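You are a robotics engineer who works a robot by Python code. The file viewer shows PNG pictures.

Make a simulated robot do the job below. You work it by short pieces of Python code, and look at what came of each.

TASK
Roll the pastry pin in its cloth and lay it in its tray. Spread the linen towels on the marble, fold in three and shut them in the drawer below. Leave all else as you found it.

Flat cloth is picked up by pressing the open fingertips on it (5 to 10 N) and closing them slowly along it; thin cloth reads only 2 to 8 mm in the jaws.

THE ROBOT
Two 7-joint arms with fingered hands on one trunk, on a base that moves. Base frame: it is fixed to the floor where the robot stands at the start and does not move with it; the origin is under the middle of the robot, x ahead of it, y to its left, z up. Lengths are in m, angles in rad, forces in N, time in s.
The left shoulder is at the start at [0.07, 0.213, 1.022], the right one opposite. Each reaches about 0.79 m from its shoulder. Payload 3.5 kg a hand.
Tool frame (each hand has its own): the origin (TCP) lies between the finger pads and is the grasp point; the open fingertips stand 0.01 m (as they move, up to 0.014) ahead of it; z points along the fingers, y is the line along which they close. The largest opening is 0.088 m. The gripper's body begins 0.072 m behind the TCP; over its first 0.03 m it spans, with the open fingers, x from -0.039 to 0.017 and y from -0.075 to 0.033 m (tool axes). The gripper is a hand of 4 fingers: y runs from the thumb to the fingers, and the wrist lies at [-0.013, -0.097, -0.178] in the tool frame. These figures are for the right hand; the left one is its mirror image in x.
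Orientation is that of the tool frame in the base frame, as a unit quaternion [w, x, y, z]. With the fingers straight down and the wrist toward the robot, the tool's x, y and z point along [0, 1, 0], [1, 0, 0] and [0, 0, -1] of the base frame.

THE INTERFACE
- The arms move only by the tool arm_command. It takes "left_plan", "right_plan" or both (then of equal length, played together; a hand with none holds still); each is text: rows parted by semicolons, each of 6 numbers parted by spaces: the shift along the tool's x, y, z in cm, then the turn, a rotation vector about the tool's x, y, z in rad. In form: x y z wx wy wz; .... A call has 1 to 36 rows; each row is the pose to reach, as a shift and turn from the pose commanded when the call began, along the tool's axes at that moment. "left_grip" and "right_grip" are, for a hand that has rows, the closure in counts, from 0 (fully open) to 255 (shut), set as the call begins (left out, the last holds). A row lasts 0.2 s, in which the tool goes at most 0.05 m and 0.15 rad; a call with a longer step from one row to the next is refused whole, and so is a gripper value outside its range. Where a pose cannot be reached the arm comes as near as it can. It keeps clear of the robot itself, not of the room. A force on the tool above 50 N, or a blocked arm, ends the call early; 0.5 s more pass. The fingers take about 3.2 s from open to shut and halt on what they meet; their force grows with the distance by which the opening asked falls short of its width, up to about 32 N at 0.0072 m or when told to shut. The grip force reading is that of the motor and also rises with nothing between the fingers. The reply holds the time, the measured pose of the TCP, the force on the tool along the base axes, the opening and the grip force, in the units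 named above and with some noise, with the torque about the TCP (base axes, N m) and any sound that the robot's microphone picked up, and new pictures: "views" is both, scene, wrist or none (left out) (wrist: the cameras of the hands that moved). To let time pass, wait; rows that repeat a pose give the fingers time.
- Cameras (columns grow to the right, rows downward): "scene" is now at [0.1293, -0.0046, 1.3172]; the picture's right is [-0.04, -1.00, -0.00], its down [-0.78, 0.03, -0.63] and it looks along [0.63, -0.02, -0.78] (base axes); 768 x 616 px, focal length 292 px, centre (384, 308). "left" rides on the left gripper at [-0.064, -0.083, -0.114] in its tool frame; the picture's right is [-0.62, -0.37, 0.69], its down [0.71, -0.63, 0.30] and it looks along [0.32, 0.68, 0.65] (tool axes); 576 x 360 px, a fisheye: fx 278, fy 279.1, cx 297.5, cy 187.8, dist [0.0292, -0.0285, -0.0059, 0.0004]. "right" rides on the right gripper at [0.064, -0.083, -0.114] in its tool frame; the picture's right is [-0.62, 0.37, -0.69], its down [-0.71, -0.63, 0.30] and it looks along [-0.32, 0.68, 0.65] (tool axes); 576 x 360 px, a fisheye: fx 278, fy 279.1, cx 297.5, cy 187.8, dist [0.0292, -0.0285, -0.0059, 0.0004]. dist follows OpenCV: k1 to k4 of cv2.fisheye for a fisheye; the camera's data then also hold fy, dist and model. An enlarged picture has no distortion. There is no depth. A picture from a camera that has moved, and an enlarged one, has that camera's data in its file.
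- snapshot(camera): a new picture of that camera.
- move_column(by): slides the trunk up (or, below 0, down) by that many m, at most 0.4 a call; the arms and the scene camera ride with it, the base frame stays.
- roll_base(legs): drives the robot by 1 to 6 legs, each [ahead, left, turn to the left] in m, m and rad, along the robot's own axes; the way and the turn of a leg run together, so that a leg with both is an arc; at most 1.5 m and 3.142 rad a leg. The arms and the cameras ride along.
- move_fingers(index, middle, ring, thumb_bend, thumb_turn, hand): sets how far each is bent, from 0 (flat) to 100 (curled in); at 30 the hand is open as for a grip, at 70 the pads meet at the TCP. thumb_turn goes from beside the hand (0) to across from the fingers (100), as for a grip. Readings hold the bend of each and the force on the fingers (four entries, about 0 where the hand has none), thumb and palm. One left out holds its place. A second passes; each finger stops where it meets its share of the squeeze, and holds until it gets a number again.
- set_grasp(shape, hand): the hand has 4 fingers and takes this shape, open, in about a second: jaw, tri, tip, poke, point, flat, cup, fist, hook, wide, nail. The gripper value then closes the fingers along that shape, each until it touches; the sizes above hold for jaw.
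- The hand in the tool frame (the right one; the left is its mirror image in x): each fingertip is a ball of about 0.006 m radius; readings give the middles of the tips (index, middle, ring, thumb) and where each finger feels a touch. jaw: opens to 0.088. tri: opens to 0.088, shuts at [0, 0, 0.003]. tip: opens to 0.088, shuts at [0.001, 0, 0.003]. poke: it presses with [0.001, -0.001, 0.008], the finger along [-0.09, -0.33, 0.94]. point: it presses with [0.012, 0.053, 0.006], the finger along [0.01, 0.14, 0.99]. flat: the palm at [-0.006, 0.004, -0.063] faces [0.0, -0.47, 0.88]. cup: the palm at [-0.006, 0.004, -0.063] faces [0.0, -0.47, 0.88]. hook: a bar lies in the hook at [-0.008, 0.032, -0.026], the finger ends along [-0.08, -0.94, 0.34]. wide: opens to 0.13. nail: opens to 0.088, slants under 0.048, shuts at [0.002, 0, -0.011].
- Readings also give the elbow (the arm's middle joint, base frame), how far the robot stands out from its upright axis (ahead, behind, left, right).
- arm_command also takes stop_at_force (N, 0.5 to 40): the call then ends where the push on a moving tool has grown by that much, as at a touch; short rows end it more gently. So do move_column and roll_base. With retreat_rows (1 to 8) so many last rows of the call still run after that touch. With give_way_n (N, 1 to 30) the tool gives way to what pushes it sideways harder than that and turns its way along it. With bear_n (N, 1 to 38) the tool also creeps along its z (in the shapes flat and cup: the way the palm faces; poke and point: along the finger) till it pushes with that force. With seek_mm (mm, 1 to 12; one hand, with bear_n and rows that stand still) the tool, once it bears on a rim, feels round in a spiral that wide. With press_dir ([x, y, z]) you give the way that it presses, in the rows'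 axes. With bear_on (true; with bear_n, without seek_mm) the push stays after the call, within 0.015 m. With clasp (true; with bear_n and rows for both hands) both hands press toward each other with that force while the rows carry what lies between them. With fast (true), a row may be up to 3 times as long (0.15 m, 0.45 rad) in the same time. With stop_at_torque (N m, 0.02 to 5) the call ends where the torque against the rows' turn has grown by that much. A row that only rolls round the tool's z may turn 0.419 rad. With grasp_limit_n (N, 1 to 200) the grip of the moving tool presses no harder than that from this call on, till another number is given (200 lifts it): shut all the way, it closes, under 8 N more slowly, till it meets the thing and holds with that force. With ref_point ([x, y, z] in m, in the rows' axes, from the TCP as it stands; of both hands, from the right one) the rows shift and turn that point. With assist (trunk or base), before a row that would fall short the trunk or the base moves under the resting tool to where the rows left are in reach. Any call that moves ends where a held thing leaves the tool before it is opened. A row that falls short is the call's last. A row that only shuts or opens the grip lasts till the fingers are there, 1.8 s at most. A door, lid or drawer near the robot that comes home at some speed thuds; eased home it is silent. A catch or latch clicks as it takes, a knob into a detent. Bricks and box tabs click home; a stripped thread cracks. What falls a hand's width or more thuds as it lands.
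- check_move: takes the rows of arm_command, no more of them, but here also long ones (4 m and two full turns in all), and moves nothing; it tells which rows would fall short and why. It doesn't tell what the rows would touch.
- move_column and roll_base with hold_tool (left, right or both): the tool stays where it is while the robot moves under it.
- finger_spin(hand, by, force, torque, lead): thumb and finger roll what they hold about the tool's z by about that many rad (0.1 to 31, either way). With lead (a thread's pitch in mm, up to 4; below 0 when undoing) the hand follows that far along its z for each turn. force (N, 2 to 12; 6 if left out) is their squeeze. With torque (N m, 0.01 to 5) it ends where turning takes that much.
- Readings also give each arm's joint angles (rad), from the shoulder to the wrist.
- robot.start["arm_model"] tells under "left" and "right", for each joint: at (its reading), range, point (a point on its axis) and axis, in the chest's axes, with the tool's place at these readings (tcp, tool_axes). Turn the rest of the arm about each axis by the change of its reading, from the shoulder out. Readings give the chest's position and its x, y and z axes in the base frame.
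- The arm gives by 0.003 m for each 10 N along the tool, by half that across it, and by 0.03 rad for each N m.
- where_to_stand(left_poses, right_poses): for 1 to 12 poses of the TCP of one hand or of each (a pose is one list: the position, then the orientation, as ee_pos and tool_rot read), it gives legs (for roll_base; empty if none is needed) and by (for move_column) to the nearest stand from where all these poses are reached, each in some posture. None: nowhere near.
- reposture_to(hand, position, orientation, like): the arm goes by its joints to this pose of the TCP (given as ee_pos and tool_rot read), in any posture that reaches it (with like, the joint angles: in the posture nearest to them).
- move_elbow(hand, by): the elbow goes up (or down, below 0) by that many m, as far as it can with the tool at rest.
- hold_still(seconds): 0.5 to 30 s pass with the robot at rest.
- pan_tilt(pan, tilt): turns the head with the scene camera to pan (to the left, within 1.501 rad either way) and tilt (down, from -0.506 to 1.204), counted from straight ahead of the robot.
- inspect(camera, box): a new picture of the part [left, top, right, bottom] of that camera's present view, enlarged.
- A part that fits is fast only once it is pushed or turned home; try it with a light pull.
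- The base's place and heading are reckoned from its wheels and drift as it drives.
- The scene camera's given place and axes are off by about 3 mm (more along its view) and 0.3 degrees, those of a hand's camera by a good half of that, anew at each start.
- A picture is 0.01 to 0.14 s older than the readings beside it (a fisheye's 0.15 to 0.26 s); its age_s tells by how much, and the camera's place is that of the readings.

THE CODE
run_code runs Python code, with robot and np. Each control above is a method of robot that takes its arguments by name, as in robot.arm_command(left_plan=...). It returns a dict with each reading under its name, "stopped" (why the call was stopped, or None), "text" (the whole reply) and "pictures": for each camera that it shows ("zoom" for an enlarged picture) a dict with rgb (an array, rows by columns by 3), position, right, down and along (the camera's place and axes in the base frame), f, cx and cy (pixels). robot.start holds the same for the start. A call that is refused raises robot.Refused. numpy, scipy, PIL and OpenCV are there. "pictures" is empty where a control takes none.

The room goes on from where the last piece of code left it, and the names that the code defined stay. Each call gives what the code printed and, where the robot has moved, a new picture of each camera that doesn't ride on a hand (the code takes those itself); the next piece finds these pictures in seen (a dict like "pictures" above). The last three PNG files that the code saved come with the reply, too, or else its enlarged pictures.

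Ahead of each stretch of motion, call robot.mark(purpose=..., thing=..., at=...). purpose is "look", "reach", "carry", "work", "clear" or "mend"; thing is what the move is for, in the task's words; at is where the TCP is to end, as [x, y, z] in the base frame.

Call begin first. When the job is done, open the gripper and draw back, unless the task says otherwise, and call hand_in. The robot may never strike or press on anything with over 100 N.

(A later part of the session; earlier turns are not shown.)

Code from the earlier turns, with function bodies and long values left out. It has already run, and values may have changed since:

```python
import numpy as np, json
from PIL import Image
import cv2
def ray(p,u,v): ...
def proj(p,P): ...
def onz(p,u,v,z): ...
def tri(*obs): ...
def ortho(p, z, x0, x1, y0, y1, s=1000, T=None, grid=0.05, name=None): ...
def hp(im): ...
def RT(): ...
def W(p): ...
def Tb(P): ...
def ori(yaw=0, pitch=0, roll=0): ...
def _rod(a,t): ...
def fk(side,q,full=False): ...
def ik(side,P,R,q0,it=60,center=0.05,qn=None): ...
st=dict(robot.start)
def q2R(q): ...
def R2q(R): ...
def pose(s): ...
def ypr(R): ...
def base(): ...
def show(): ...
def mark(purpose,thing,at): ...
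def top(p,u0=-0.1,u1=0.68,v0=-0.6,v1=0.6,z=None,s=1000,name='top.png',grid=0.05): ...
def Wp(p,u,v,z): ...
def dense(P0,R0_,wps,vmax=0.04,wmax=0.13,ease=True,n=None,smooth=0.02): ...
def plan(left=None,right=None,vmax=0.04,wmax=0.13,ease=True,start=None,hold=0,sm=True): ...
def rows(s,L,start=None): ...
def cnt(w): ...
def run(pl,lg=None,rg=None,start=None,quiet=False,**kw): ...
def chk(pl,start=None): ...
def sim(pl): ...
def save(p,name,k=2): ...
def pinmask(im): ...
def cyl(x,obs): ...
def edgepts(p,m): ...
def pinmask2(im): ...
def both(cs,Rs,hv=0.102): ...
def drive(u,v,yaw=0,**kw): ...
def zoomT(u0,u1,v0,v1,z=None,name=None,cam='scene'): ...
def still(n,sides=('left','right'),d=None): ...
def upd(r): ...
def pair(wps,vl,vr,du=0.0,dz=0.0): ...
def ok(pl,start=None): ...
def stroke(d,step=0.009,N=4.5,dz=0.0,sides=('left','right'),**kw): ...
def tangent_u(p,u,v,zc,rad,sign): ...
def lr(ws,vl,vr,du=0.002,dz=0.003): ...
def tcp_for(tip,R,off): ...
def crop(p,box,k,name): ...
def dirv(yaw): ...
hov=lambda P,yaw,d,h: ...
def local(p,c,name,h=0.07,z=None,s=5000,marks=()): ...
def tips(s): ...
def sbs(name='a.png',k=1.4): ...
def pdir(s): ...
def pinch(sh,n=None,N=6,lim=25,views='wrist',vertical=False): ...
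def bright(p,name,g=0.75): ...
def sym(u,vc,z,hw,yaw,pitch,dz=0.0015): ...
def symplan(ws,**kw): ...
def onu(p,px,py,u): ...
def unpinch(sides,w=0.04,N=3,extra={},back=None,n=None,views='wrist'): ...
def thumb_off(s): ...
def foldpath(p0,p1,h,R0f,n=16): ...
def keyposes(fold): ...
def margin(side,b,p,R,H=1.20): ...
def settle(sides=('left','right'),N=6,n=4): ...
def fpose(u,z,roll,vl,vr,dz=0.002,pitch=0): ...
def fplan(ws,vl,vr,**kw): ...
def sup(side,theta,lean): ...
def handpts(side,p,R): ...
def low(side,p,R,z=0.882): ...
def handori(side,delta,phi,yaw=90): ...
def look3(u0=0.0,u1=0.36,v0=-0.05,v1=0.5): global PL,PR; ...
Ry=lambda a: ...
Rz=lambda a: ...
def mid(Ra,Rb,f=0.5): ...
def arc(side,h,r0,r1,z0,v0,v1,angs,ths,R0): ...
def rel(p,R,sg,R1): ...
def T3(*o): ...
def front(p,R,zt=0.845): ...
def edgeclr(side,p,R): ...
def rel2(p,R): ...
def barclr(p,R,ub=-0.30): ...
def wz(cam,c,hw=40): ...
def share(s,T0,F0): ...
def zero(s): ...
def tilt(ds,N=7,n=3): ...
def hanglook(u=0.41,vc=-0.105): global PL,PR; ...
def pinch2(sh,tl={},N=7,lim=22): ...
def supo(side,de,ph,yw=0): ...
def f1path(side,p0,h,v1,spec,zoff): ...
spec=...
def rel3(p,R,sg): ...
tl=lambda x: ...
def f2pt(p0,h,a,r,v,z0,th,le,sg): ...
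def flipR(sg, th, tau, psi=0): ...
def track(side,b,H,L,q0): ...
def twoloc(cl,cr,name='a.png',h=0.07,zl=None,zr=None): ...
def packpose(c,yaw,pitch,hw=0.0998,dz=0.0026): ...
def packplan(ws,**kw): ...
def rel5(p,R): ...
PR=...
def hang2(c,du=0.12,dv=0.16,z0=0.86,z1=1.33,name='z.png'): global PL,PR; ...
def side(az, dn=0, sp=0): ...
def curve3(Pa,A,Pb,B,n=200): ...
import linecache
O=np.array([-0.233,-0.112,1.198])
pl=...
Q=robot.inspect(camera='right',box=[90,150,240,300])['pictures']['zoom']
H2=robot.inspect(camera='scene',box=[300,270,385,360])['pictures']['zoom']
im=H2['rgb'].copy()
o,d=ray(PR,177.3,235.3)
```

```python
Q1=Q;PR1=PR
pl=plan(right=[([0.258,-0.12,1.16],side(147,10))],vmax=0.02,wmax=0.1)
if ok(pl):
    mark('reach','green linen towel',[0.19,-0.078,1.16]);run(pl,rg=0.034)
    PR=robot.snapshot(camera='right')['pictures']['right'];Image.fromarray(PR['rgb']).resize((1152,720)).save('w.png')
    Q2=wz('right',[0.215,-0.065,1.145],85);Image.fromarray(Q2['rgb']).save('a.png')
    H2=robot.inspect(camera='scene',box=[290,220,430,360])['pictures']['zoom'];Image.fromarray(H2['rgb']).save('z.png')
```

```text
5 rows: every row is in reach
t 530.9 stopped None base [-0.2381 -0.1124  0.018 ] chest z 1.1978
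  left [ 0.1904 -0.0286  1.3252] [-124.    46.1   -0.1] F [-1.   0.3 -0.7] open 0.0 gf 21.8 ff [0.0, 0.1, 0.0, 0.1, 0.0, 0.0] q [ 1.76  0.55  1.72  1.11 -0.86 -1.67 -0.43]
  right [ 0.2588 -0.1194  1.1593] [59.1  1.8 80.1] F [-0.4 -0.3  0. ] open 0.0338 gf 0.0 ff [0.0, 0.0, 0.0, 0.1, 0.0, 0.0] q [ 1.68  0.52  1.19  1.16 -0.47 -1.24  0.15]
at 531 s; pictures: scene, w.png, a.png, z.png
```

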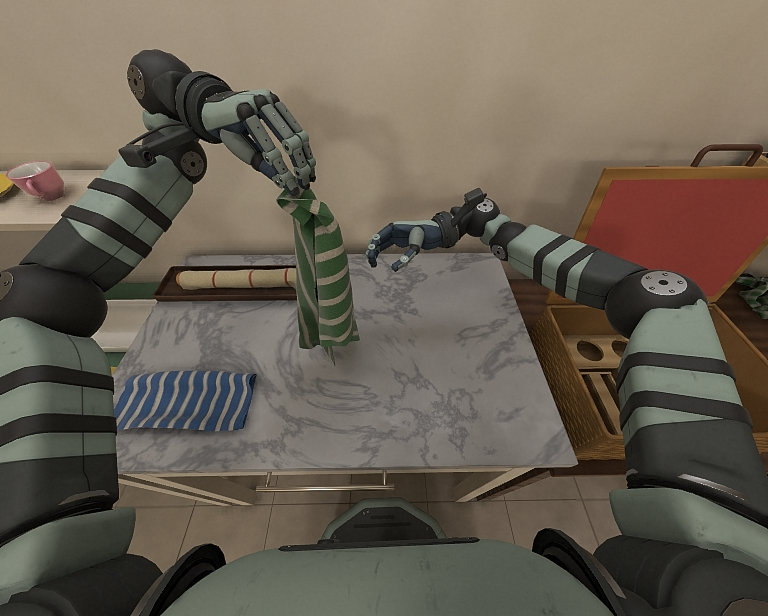

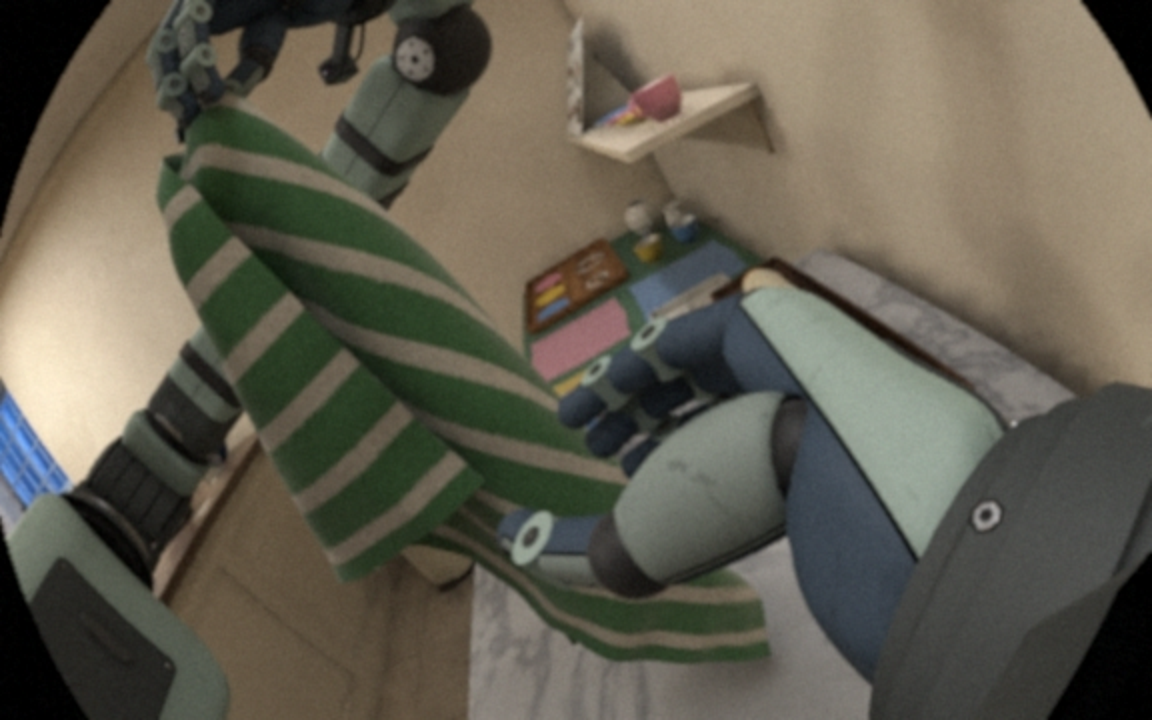

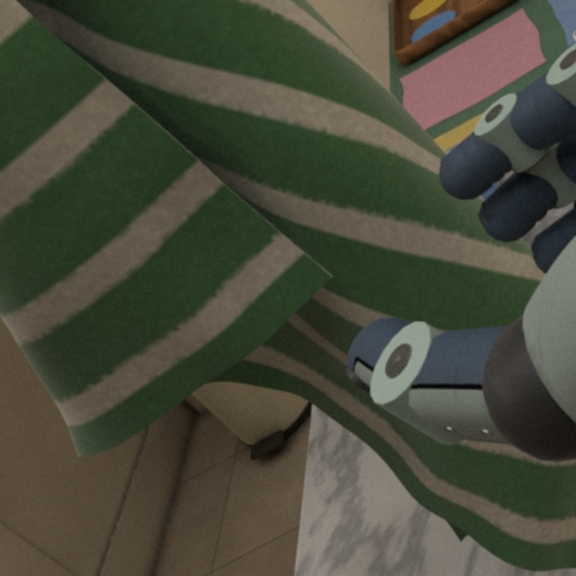

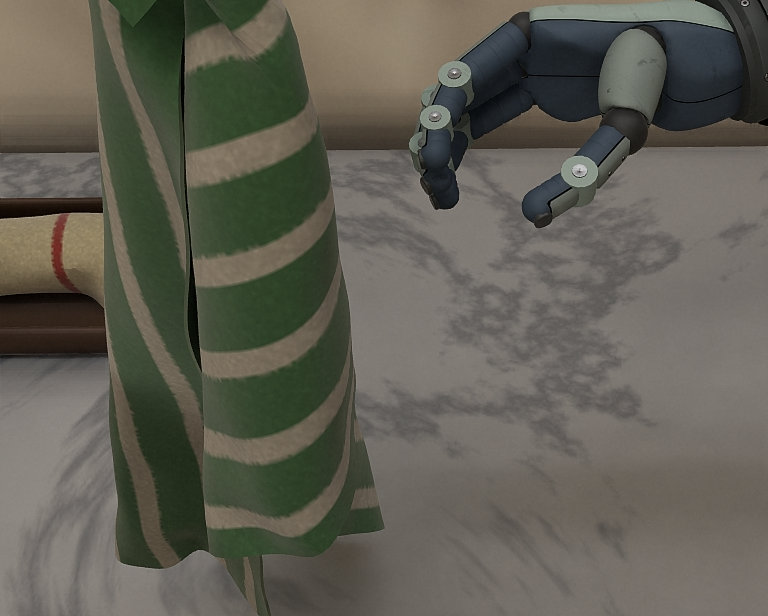

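```python
print('B',T3((Q1,398,289),(Q2,333,276)))
for a,b in [((369,273),(305,253)),((349,256),(279,232)),((294,214),(223,183)),((275,197),(199,161)),((209,147),(135,104)),((185,126),(108,81))]: print('edge',T3((Q1,*a),(Q2,*b)))
print('K',T3((Q1,146,492),(Q2,80,457)))
# body stripes (curve to curve)
s1=[(310,222),(360,236),(420,248),(480,260),(540,280),(575,295)];s1b=[(230,180),(270,198),(320,214),(380,230),(440,245),(500,261),(535,272)]
for o in curve3(Q1,s1,Q2,s1b,150): print('body',o)
s2=[(160,106),(220,121),(300,137),(380,160),(450,188),(495,215)];s2b=[(60,25),(110,58),(170,76),(240,93),(310,113),(380,140),(440,170)]
for o in curve3(Q1,s2,Q2,s2b,150): print('body2',o)
print(tips('right'))
print('C',T3((PR,769/2,655/2),(H2,384,528)))
```

```text
B (array([ 0.2139, -0.0618,  1.1368]), [0.0008, 0.0008])
edge (array([ 0.2091, -0.0561,  1.1445]), [0.0004, 0.0004])
edge (array([ 0.2088, -0.0586,  1.1547]), [0.001, 0.001])
edge (array([ 0.2063, -0.0596,  1.1754]), [0.0005, 0.0005])
edge (array([ 0.206 , -0.0607,  1.1836]), [0.001, 0.001])
edge (array([ 0.2025, -0.0596,  1.2044]), [0.0002, 0.0002])
edge (array([ 0.2031, -0.0632,  1.2129]), [0.0002, 0.0002])
K (array([ 0.1212, -0.0665,  1.1281]), [0.0004, 0.0004])
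body [(array([ 0.2038, -0.0463,  1.1666]), 0.0005, array([246., 187.]))]
body [(array([ 0.2126, -0.0477,  1.1538]), 0.0003, array([300., 207.]))]
body [(array([ 0.2246, -0.0482,  1.1388]), 0.0003, array([366., 226.]))]
body [(array([ 0.2367, -0.045 ,  1.1208]), 0.0004, array([434., 244.]))]
body [(array([ 0.2456, -0.0235,  1.088 ]), 0.0004, array([504., 262.]))]
body [(array([0.2485, 0.0016, 1.0585]), 0.0043, array([535., 272.]))]
body2 [(array([ 0.1934, -0.0386,  1.2181]), 0.0001, array([94., 48.]))]
body2 [(array([ 0.2061, -0.0492,  1.2075]), 0.0005, array([150.,  70.]))]
body2 [(array([ 0.2198, -0.0488,  1.1916]), 0.0003, array([235.,  92.]))]
body2 [(array([ 0.2316, -0.04  ,  1.17  ]), 0.0004, array([325., 119.]))]
body2 [(array([ 0.2424, -0.0322,  1.1454]), 0.0, array([406., 153.]))]
body2 [(array([ 0.2434, -0.006 ,  1.1186]), 0.0068, array([440., 170.]))]
[[ 0.267  -0.099   1.1641]
 [ 0.2701 -0.0994  1.1498]
 [ 0.2756 -0.1009  1.1367]
 [ 0.2451 -0.1374  1.1577]]
C (array([ 0.265 , -0.0616,  0.92  ]), [0.0086, 0.0086])
at 531 s; pictures: none, as the robot has not moved
```

```python
p,R=pose('right');off=tips('right')[0]-p
Rg=side(145,10)
pl=plan(right=[(np.array(w)-off,Rg) for w in ([0.238,-0.060,1.163],[0.226,-0.048,1.162],[0.205,-0.048,1.162],[0.190,-0.050,1.162])],vmax=0.009)
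if ok(pl):
    run(pl)
    PR=robot.snapshot(camera='right')['pictures']['right'];Image.fromarray(PR['rgb']).resize((1152,720)).save('w.png')
    Q2=wz('right',pose('right')[0],70);Image.fromarray(Q2['rgb']).save('a.png')
    H2=robot.inspect(camera='scene',box=[280,220,420,360])['pictures']['zoom'];Image.fromarray(H2['rgb']).save('z.png')
    print(tips('right'))
```

```text
13 rows: every row is in reach
t 533.9 stopped None base [-0.2381 -0.1124  0.018 ] chest z 1.1978
  left [ 0.1904 -0.0286  1.3251] [-124.    46.1   -0.1] F [-0.9  0.4 -0.8] open 0.0 gf 22.2 ff [0.0, 0.0, 0.1, 0.0, 0.0, 0.0] q [ 1.75  0.55  1.72  1.11 -0.86 -1.67 -0.43]
  right [ 0.1814 -0.07    1.1582] [54.  -1.1 79.9] F [-0.1 -0.2  0.2] open 0.0345 gf 0.0 ff [0.0, 0.0, 0.0, 0.1, 0.0, 0.0] q [ 1.86  0.59  1.01  1.64 -0.43 -0.84  0.05]
[[ 0.1915 -0.0491  1.1629]
 [ 0.1935 -0.0506  1.1485]
 [ 0.1989 -0.0525  1.1354]
 [ 0.1664 -0.0877  1.1578]]
at 535 s; pictures: scene, w.png, a.png, z.png
```

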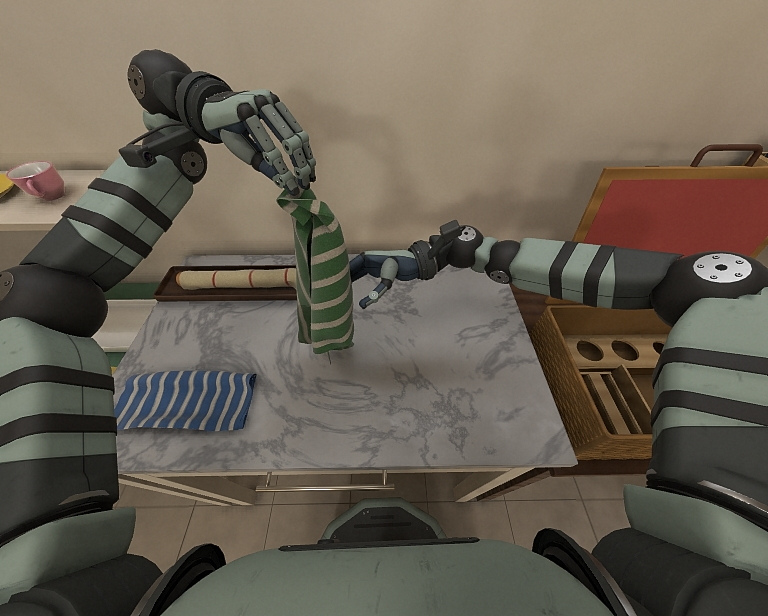

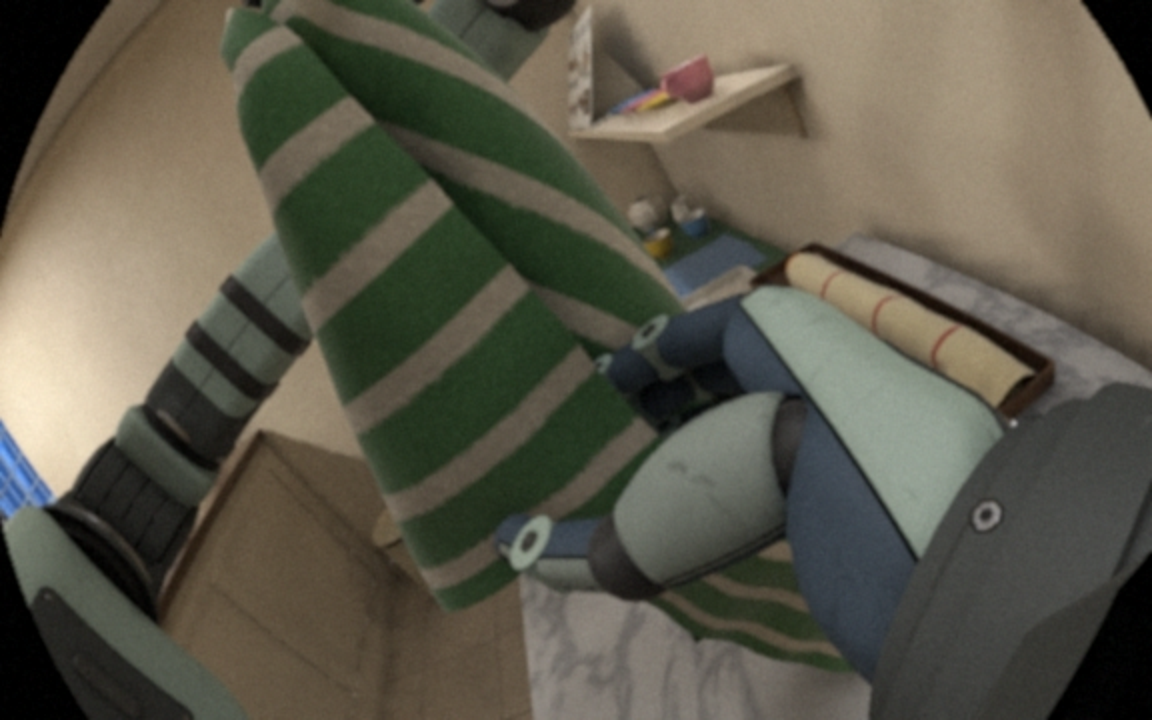

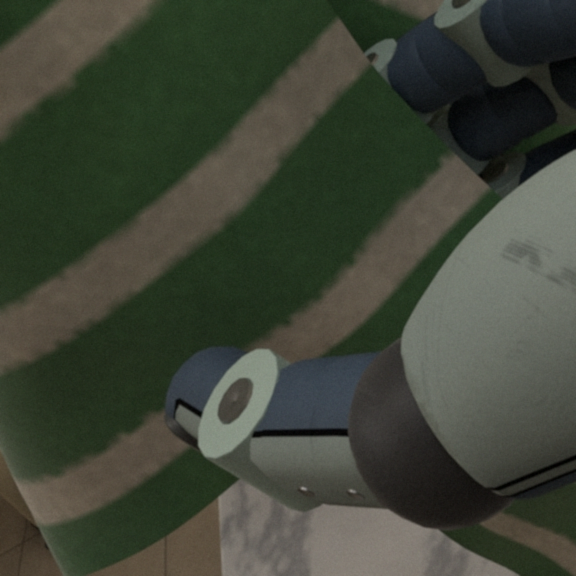

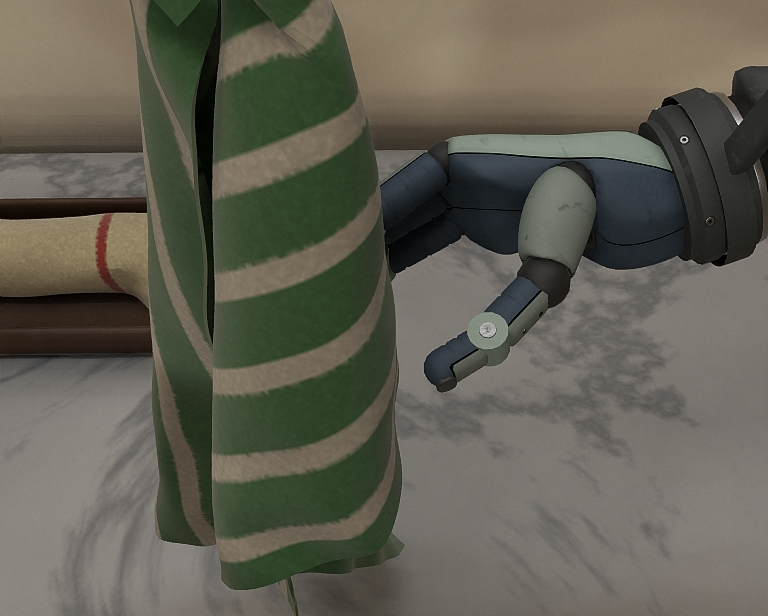

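```python
p,R=pose('right')
L=[(p+np.array([0.0005,-0.0006,-0.0015])*min(i,4),R) for i in range(1,9)]
r=upd(robot.arm_command(right_plan=rows('right',L,None),right_grip=255,grasp_limit_n=22));show()
PR=robot.snapshot(camera='right')['pictures']['right']
Q2=wz('right',pose('right')[0],70);Image.fromarray(Q2['rgb']).save('a.png')
H2=robot.inspect(camera='scene',box=[280,220,420,360])['pictures']['zoom'];Image.fromarray(H2['rgb']).save('z.png')
print(np.linalg.norm(pose('left')[0]-pose('right')[0]))
```

```text
t 537.4 stopped None base [-0.2381 -0.1124  0.018 ] chest z 1.1978
  left [ 0.1904 -0.0287  1.3251] [-124.    46.1   -0.1] F [-1.   0.3 -1.1] open 0.0 gf 21.9 ff [0.0, 0.1, 0.0, 0.1, 0.0, 0.0] q [ 1.75  0.55  1.72  1.11 -0.86 -1.67 -0.43]
  right [ 0.1826 -0.0729  1.1517] [54.  -1.1 79.9] F [-0.1 -0.   0.1] open 0.0 gf 21.7 ff [0.0, 0.0, 0.0, 0.0, 0.1, 0.0] q [ 1.85  0.59  1.    1.64 -0.44 -0.85  0.04]
0.17911094327259852
at 538 s; pictures: scene, a.png, z.png
```

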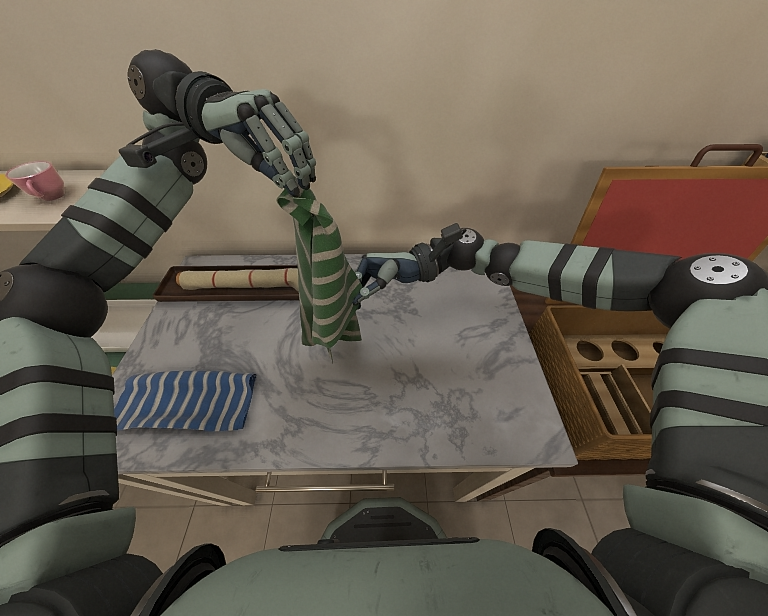

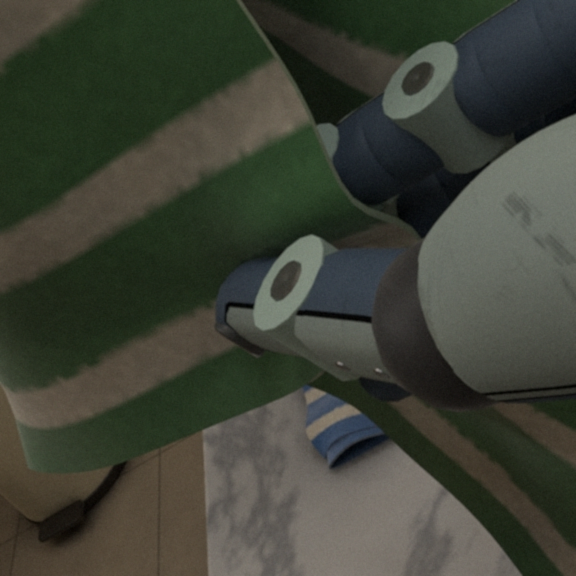

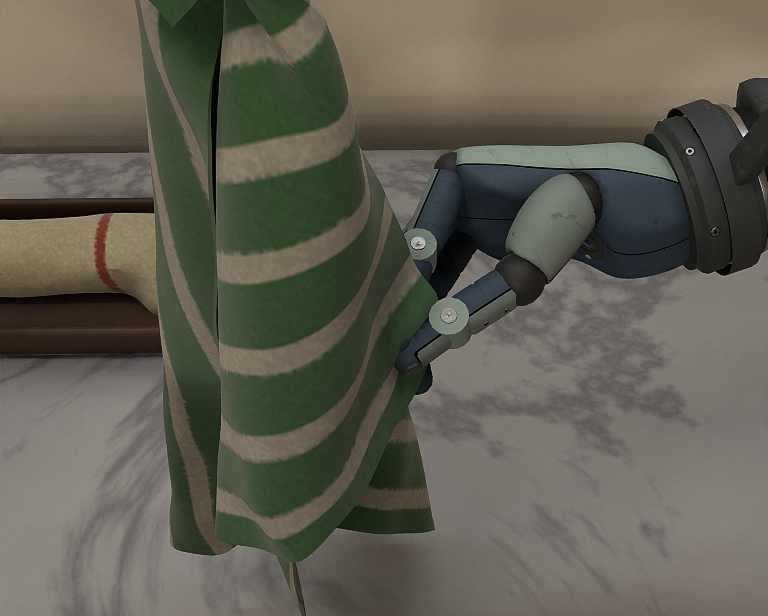

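```python
pL,RL=pose('left');pR,RR=pose('right')
RRh=ori(0,28,22)
Ls=[([0.215,-0.03,1.325],ori(-108,47)),([0.26,-0.033,1.325],ori(-88,48)),([0.325,-0.038,1.322],ori(-66,49)),([0.40,-0.043,1.318],ori(-48,50))]
an=[32,52,72,90];rr=[0.176,0.176,0.178,0.18]
Rs=[side(122,22),side(100,38),mid(side(90,55),RRh,0.45),RRh]
Rr=[(np.array(l[0])+r*np.array([0,-np.sin(np.radians(a)),-np.cos(np.radians(a))]),R) for l,a,r,R in zip(Ls,an,rr,Rs)]
pl=plan(left=Ls,right=Rr,vmax=0.025,wmax=0.11)
print([round(float(np.linalg.norm(a[0]-b[0])),3) for a,b in zip(pl['left'],pl['right'])])
ok(pl);sim(pl)
```

```text
[0.178, 0.176, 0.175, 0.175, 0.175, 0.174, 0.173, 0.174, 0.175, 0.175, 0.174, 0.174, 0.176, 0.177, 0.177, 0.177, 0.178, 0.179, 0.18]
19 rows: every row is in reach
left maxerr 0.0 minmargin 0.39 q end [ 2.25  0.68  1.04  1.47 -0.05 -0.2  -1.06] elbow [0.0262 0.2685 1.3403]
right maxerr 0.0 minmargin 0.47 q end [ 2.37  0.55  1.31  1.48  0.98  0.18 -0.33] elbow [ 0.0285 -0.4528  1.3837]
at 539 s; pictures: scene
```

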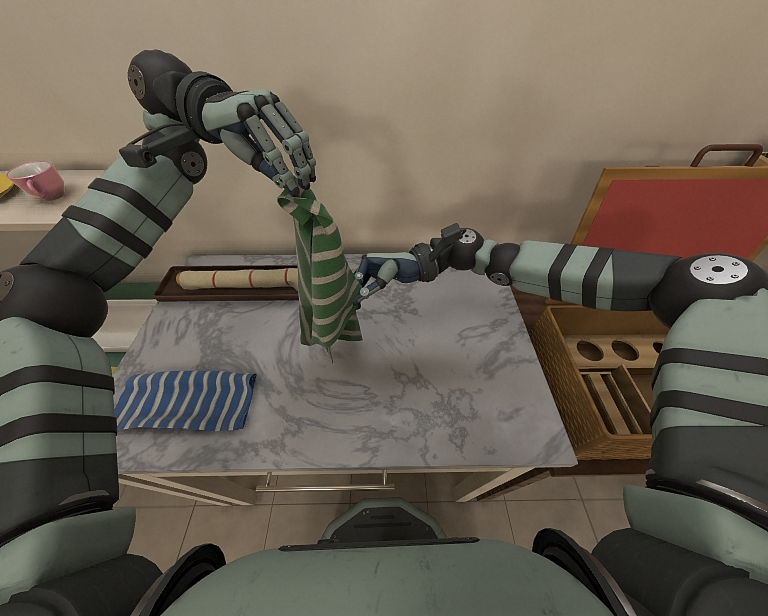

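```python
mark('work','green linen towel',pl['right'][-1][0]);run(pl)
H1=hanglook(0.40,-0.13)
```

```text
t 543.4 stopped None base [-0.2381 -0.1124  0.018 ] chest z 1.1982
  left [ 0.3999 -0.0441  1.3184] [-48.   50.    0.1] F [-1.4  0.  -0.9] open 0.0 gf 22.1 ff [0.1, 0.0, 0.1, 0.0, 0.0, 0.1] q [ 2.48  0.49  0.52  1.45 -0.47 -0.14 -0.75]
  right [ 0.4002 -0.2231  1.3177] [ 0.1 28.  22.2] F [0.  0.  0.1] open 0.0 gf 22.0 ff [0.0, 0.0, 0.0, 0.0, 0.1, 0.0] q [ 2.71  0.35  0.67  1.57  0.53 -0.03  0.  ]
at 544 s; pictures: scene, z.png, w.png
```

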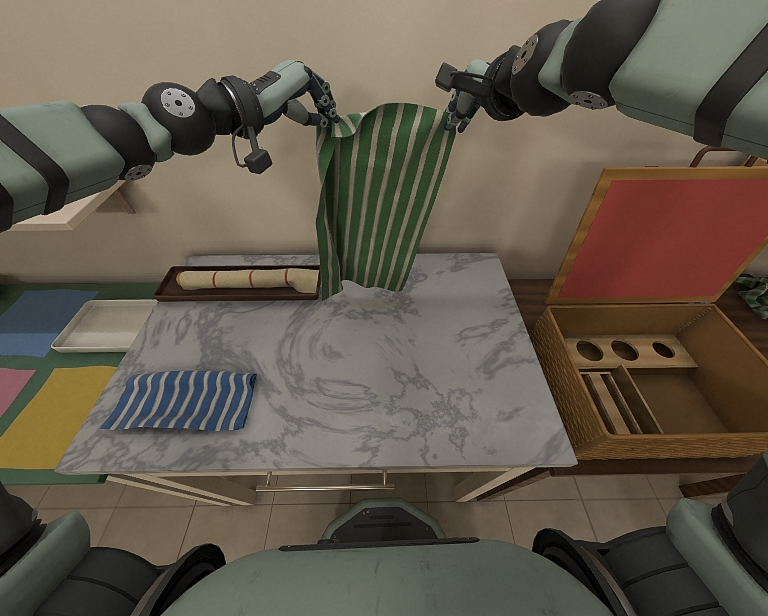

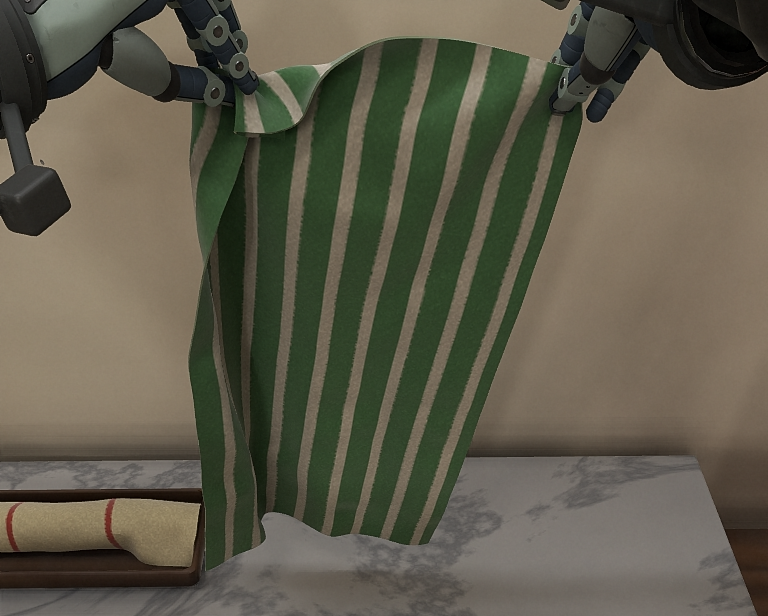

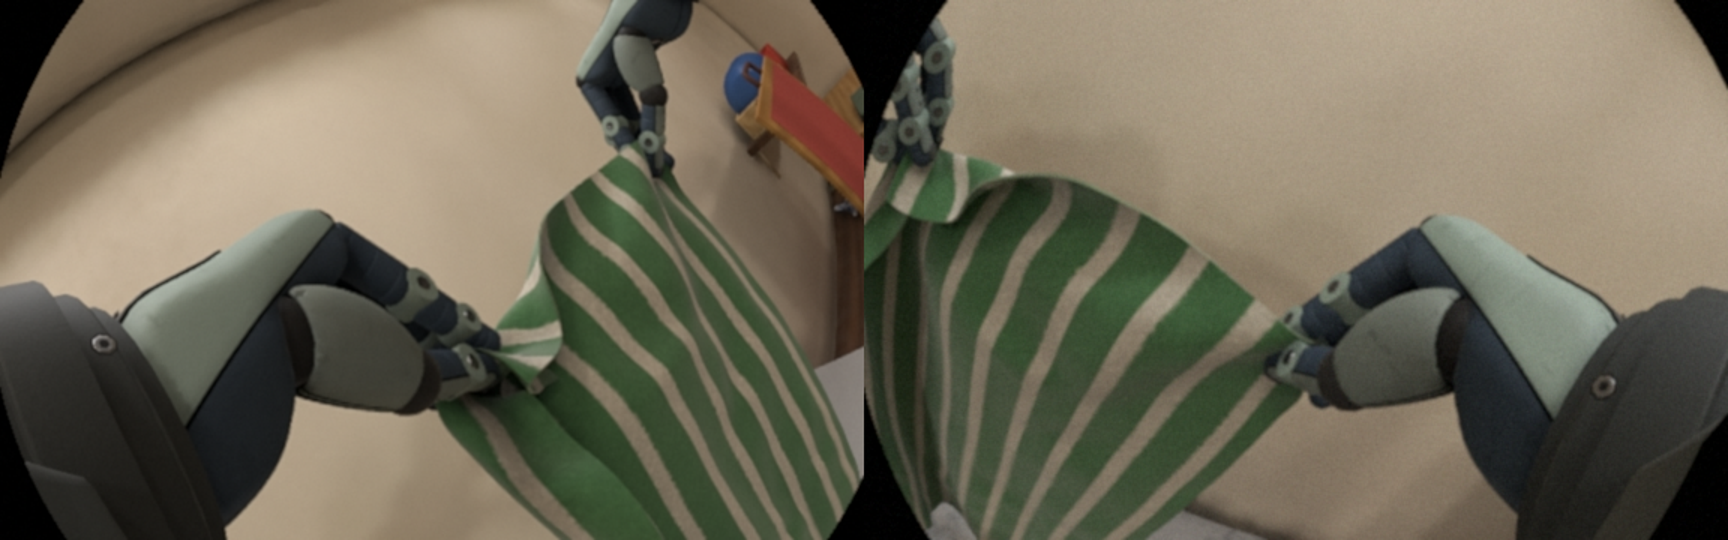

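```python
pl=plan(left=[([0.435,-0.034,1.312],ori(-72,36))],right=[([0.435,-0.236,1.314],ori(0,30,14))],vmax=0.008,wmax=0.08)
if ok(pl):
    sim(pl);mark('work','green linen towel',pl['right'][-1][0]);run(pl)
    H1=hanglook(0.43,-0.13)
```

```text
8 rows: every row is in reach
left maxerr 0.0091 minmargin 0.03 q end [ 1.93  0.09  1.19  0.07 -0.   -1.42 -1.17] elbow [0.1096 0.1041 1.2907]
right maxerr 0.0 minmargin 0.33 q end [ 2.36  0.46  1.21  1.33  0.91  0.17 -0.48] elbow [ 0.0383 -0.4294  1.3876]
t 549.5 stopped None base [-0.2381 -0.1124  0.018 ] chest z 1.1979
  left [ 0.4334 -0.0348  1.312 ] [-71.3  36.7  -0.2] F [-1.1 -2.5 -1. ] open 0.0 gf 22.0 ff [0.0, 0.0, 0.0, 0.0, 0.0, 0.0] q [ 1.96  0.18  1.19  0.25 -0.01 -1.32 -1.16]
  right [ 0.4354 -0.2344  1.3149] [-0.2 30.  13.8] F [ 0.2  2.8 -0.2] open 0.0 gf 21.5 ff [0.0, 0.0, 0.0, 0.0, 0.0, 0.1] q [ 2.65  0.26  0.61  1.41  0.51 -0.05 -0.11]
at 550 s; pictures: scene, z.png, w.png
```

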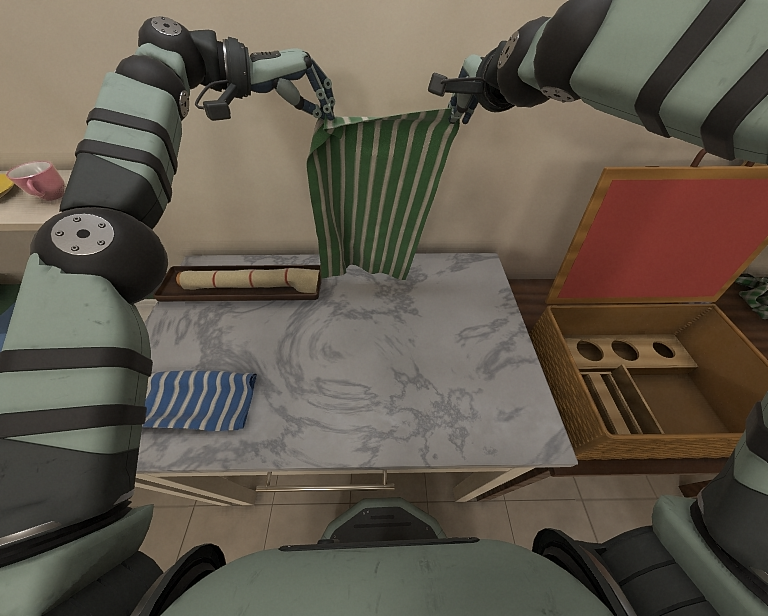

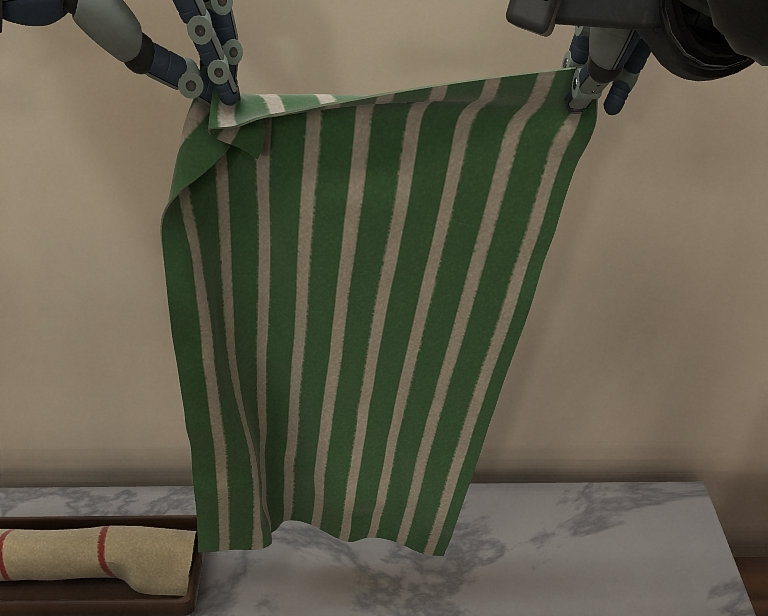

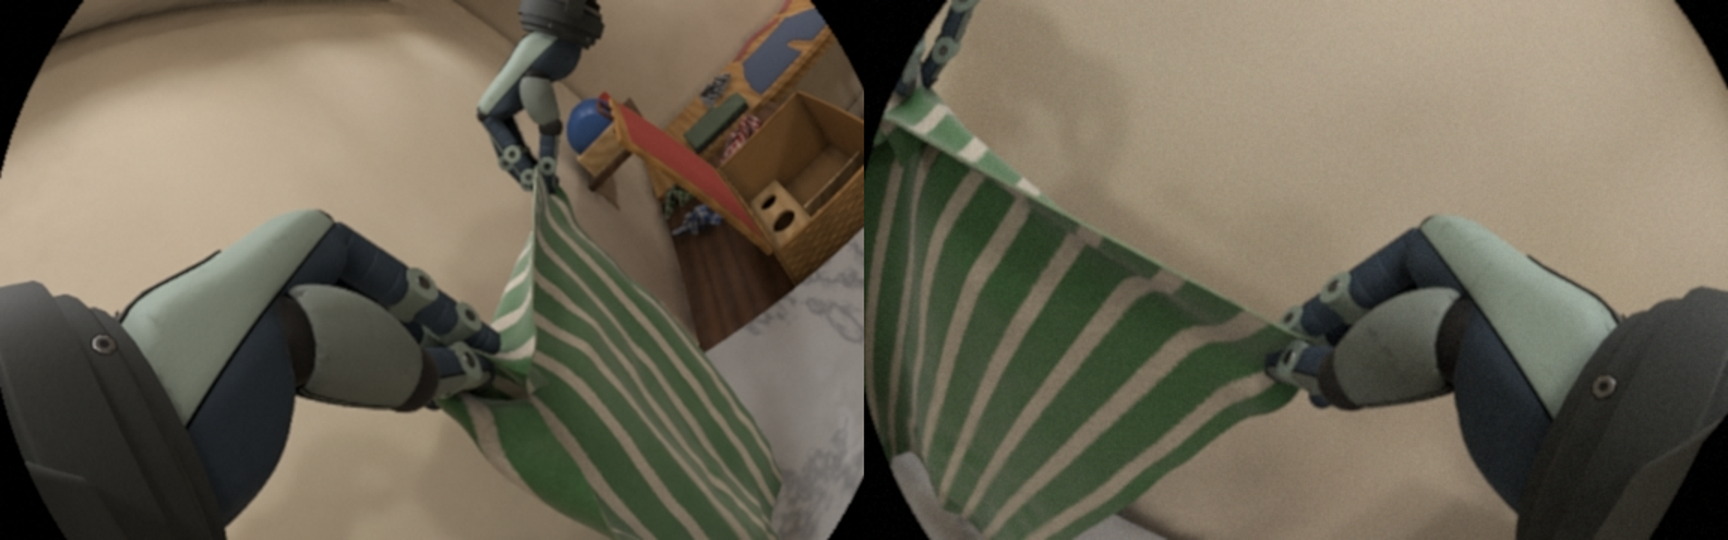

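```python
def gpose(u,z,yl,pl_,pr,rr,vl=-0.04,sp=0.194): return ([u,vl,z-0.0015],ori(yl,pl_)),([u+0.003,vl-sp,z+0.0015],ori(0,pr,rr))
def gplan(ws,**kw):
    P=[gpose(*w) for w in ws];return plan(left=[p[0] for p in P],right=[p[1] for p in P],**kw)
pl=gplan([(0.436,1.295,-71,37,30,13,-0.038),(0.434,1.272,-72,36,30,12,-0.038),(0.412,1.243,-74,35,31,11,-0.04),(0.365,1.195,-77,32,32,10,-0.043),(0.305,1.135,-80,28,32,8,-0.047)],vmax=0.02)
if ok(pl):
    sim(pl);mark('work','green linen towel',[0.028,-0.25,0.9]);run(pl)
    look3(0.2,0.56,-0.33,0.1)
```

```text
14 rows: every row is in reach
left maxerr 0.0 minmargin 0.25 q end [ 2.1   0.7   0.93  1.54 -0.03 -0.73 -1.41] elbow [0.0429 0.2756 1.3036]
right maxerr 0.0 minmargin 0.28 q end [2.34 0.63 1.04 2.23 1.06 0.75 0.05] elbow [ 0.0301 -0.4761  1.3633]
t 555.7 stopped None base [-0.2381 -0.1124  0.018 ] chest z 1.1977
  left [ 0.3043 -0.0465  1.1325] [-79.8  27.9   0.4] F [-0.9  0.2 -0.7] open 0.0 gf 21.0 ff [0.0, 0.0, 0.1, 0.1, 0.1, 0.1] q [ 2.12  0.7   0.91  1.56 -0.04 -0.71 -1.41]
  right [ 0.3072 -0.2429  1.1362] [ 0.1 32.1  8.2] F [ 0.3 -0.6  0. ] open 0.0 gf 21.9 ff [0.1, 0.0, 0.1, 0.0, 0.0, 0.0] q [2.67 0.32 0.55 2.26 0.64 0.68 0.2 ]
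at 556 s; pictures: scene, z.png, w.png
```

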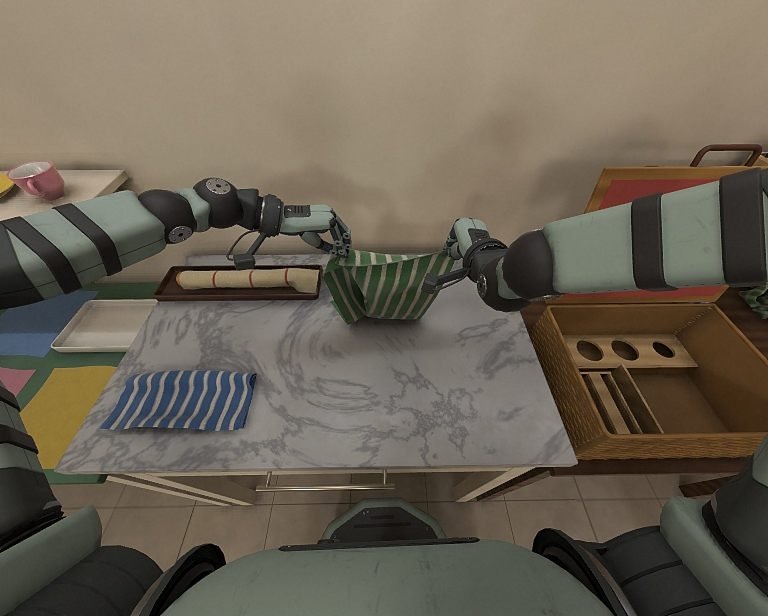

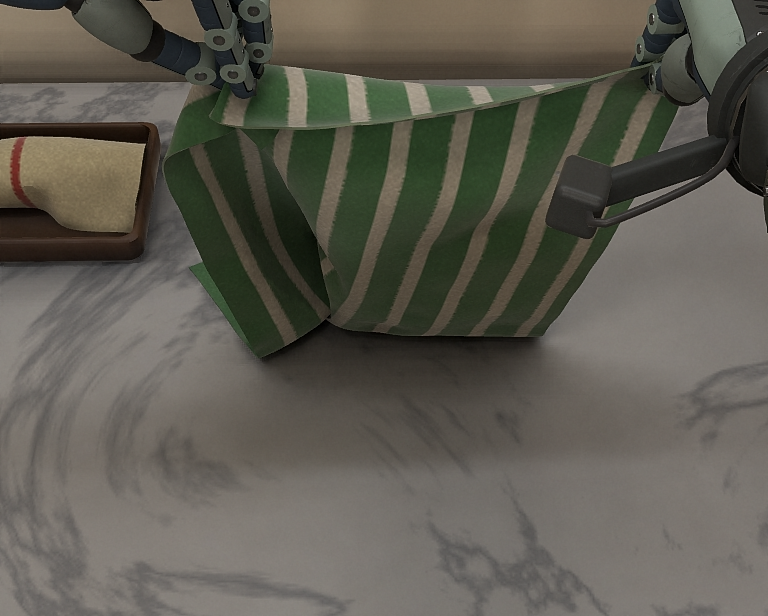

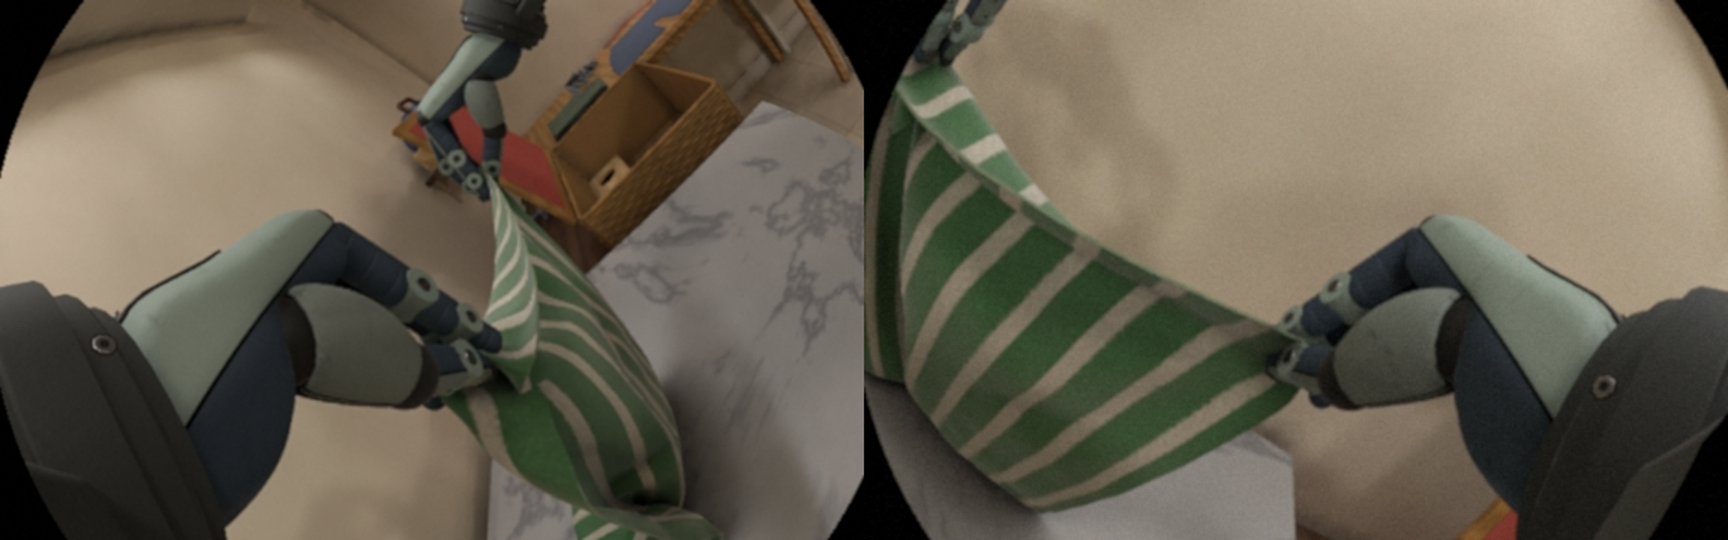

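```python
for bu in(-0.34,-0.36,-0.38):
    print('base',bu,[(yw,pt,round(float(margin('right',(bu,-0.125,0),[0.028,-0.245,0.899],ori(yw,pt,4))[0]),2)) for yw in(0,20) for pt in(0,10,20)])
    L=f1path('left',[0.02,-0.02,0.887],0.138,-0.02,spec,0.0)
    q=np.array([2.2,0.4,0.2,2.2,-0.5,0,-1.4]);o=[]
    for p,R in [([0.02,-0.02,0.887],ori(-88,0))]+L:
        q,e,m,el=ik('left',np.array(p)-[bu+0.005,-0.125,1.198],R,q,it=40);o.append((round(e,3),round(float(m),2)))
    print(o,np.round(L[-1][0],3))
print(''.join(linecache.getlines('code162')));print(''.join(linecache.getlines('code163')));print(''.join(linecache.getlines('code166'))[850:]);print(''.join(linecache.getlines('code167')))
```

```text
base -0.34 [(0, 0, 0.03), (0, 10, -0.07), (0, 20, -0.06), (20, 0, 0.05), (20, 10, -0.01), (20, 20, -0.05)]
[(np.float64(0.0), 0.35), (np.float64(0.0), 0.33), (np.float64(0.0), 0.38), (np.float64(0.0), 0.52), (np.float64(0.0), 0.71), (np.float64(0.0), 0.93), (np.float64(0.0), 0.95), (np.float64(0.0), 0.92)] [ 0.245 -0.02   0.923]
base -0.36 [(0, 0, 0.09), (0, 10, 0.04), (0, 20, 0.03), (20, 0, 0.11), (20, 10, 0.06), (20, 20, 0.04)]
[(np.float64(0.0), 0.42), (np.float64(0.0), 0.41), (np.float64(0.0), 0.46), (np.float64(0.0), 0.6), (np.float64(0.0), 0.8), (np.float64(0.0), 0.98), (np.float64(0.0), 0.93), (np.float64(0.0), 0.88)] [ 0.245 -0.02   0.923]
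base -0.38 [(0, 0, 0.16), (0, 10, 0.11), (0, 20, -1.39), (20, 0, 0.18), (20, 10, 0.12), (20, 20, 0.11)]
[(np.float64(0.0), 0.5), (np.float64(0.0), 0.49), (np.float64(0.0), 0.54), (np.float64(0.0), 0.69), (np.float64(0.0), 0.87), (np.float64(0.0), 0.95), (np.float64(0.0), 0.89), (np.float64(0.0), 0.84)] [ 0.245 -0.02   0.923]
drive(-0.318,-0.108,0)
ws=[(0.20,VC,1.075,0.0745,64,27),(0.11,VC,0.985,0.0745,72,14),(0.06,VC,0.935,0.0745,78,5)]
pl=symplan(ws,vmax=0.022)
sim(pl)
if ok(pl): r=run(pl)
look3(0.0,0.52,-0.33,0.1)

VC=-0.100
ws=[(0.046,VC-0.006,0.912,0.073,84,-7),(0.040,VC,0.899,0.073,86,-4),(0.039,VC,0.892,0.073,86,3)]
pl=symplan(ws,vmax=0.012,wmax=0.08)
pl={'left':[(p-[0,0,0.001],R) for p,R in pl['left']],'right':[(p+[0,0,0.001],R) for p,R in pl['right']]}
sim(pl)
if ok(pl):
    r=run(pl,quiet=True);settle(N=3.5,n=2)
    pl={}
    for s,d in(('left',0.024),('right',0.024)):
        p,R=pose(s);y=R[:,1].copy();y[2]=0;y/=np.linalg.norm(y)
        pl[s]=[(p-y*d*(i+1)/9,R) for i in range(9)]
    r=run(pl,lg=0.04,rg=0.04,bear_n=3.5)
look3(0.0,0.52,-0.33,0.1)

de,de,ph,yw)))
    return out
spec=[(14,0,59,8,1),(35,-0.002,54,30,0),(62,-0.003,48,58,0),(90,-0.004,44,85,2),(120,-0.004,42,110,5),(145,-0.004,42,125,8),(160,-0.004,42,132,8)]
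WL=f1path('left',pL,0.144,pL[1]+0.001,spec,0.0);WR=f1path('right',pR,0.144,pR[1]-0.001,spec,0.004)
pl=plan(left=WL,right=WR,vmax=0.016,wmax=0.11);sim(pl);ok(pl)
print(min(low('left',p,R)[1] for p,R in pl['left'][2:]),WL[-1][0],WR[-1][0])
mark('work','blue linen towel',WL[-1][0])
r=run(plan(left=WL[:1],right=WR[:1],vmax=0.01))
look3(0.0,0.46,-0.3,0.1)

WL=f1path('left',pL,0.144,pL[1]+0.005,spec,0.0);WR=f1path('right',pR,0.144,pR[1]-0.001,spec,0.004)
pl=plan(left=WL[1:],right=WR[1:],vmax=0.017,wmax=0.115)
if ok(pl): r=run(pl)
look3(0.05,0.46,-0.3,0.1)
at 556 s; pictures: none, as the robot has not moved
```

```python
pl=gplan([(0.235,1.08,-81,22,20,7,-0.051)],vmax=0.02)
if ok(pl):
    run(pl,quiet=True)
    r=drive(-0.38,-0.125,0.0,hold_tool='both');show()
    pl=gplan([(0.16,1.02,-82,16,18,6,-0.054),(0.095,0.965,-84,8,16,5,-0.057),(0.05,0.925,-86,0,14,4,-0.06)],vmax=0.022)
    if ok(pl):
        sim(pl);run(pl)
look3(-0.02,0.50,-0.33,0.1)
```

```text
6 rows: every row is in reach
t 562.3 stopped None base [-0.3858 -0.1265 -0.005 ] chest z 1.1977
  left [ 0.2345 -0.0534  1.0787] [-80.9  22.3  -0.2] F [-0.9  0.4 -0.7] open 0.0 gf 22.3 ff [0.0, 0.1, 0.0, 0.1, 0.1, 0.1] q [ 1.92  0.5   0.9   1.11 -0.07 -0.92 -1.44]
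  right [ 0.2368 -0.2464  1.0808] [ 0.  20.1  6.8] F [ 0.  -0.5 -0.2] open 0.0 gf 21.7 ff [0.1, 0.1, 0.1, 0.0, 0.0, 0.1] q [ 2.41  0.26  0.55  1.84  0.48  0.38 -0.05]
13 rows: every row is in reach
left maxerr 0.0 minmargin 0.58 q end [ 2.07  0.5   0.62  1.93  0.13 -0.28 -1.62] elbow [-0.0655  0.2131  1.3047]
right maxerr 0.0 minmargin 0.12 q end [2.08 0.18 0.64 2.39 1.   0.99 0.57] elbow [-0.0452 -0.3752  1.322 ]
t 565.6 stopped None base [-0.3857 -0.1264 -0.005 ] chest z 1.1986
  left [ 0.0494 -0.0604  0.9234] [-85.8   0.2   0.1] F [-0.8  0.3 -0.4] open 0.0 gf 22.0 ff [0.0, 0.1, 0.1, 0.0, 0.0, 0.0] q [ 2.08  0.51  0.61  1.94  0.12 -0.26 -1.62]
  right [ 0.0535 -0.2536  0.9261] [ 0.1 14.4  4.1] F [ 0.1 -0.4 -0.2] open 0.0 gf 21.9 ff [0.0, 0.0, 0.0, 0.0, 0.0, 0.1] q [2.17 0.   0.51 2.4  0.86 0.98 0.66]
at 566 s; pictures: scene, z.png, w.png
```

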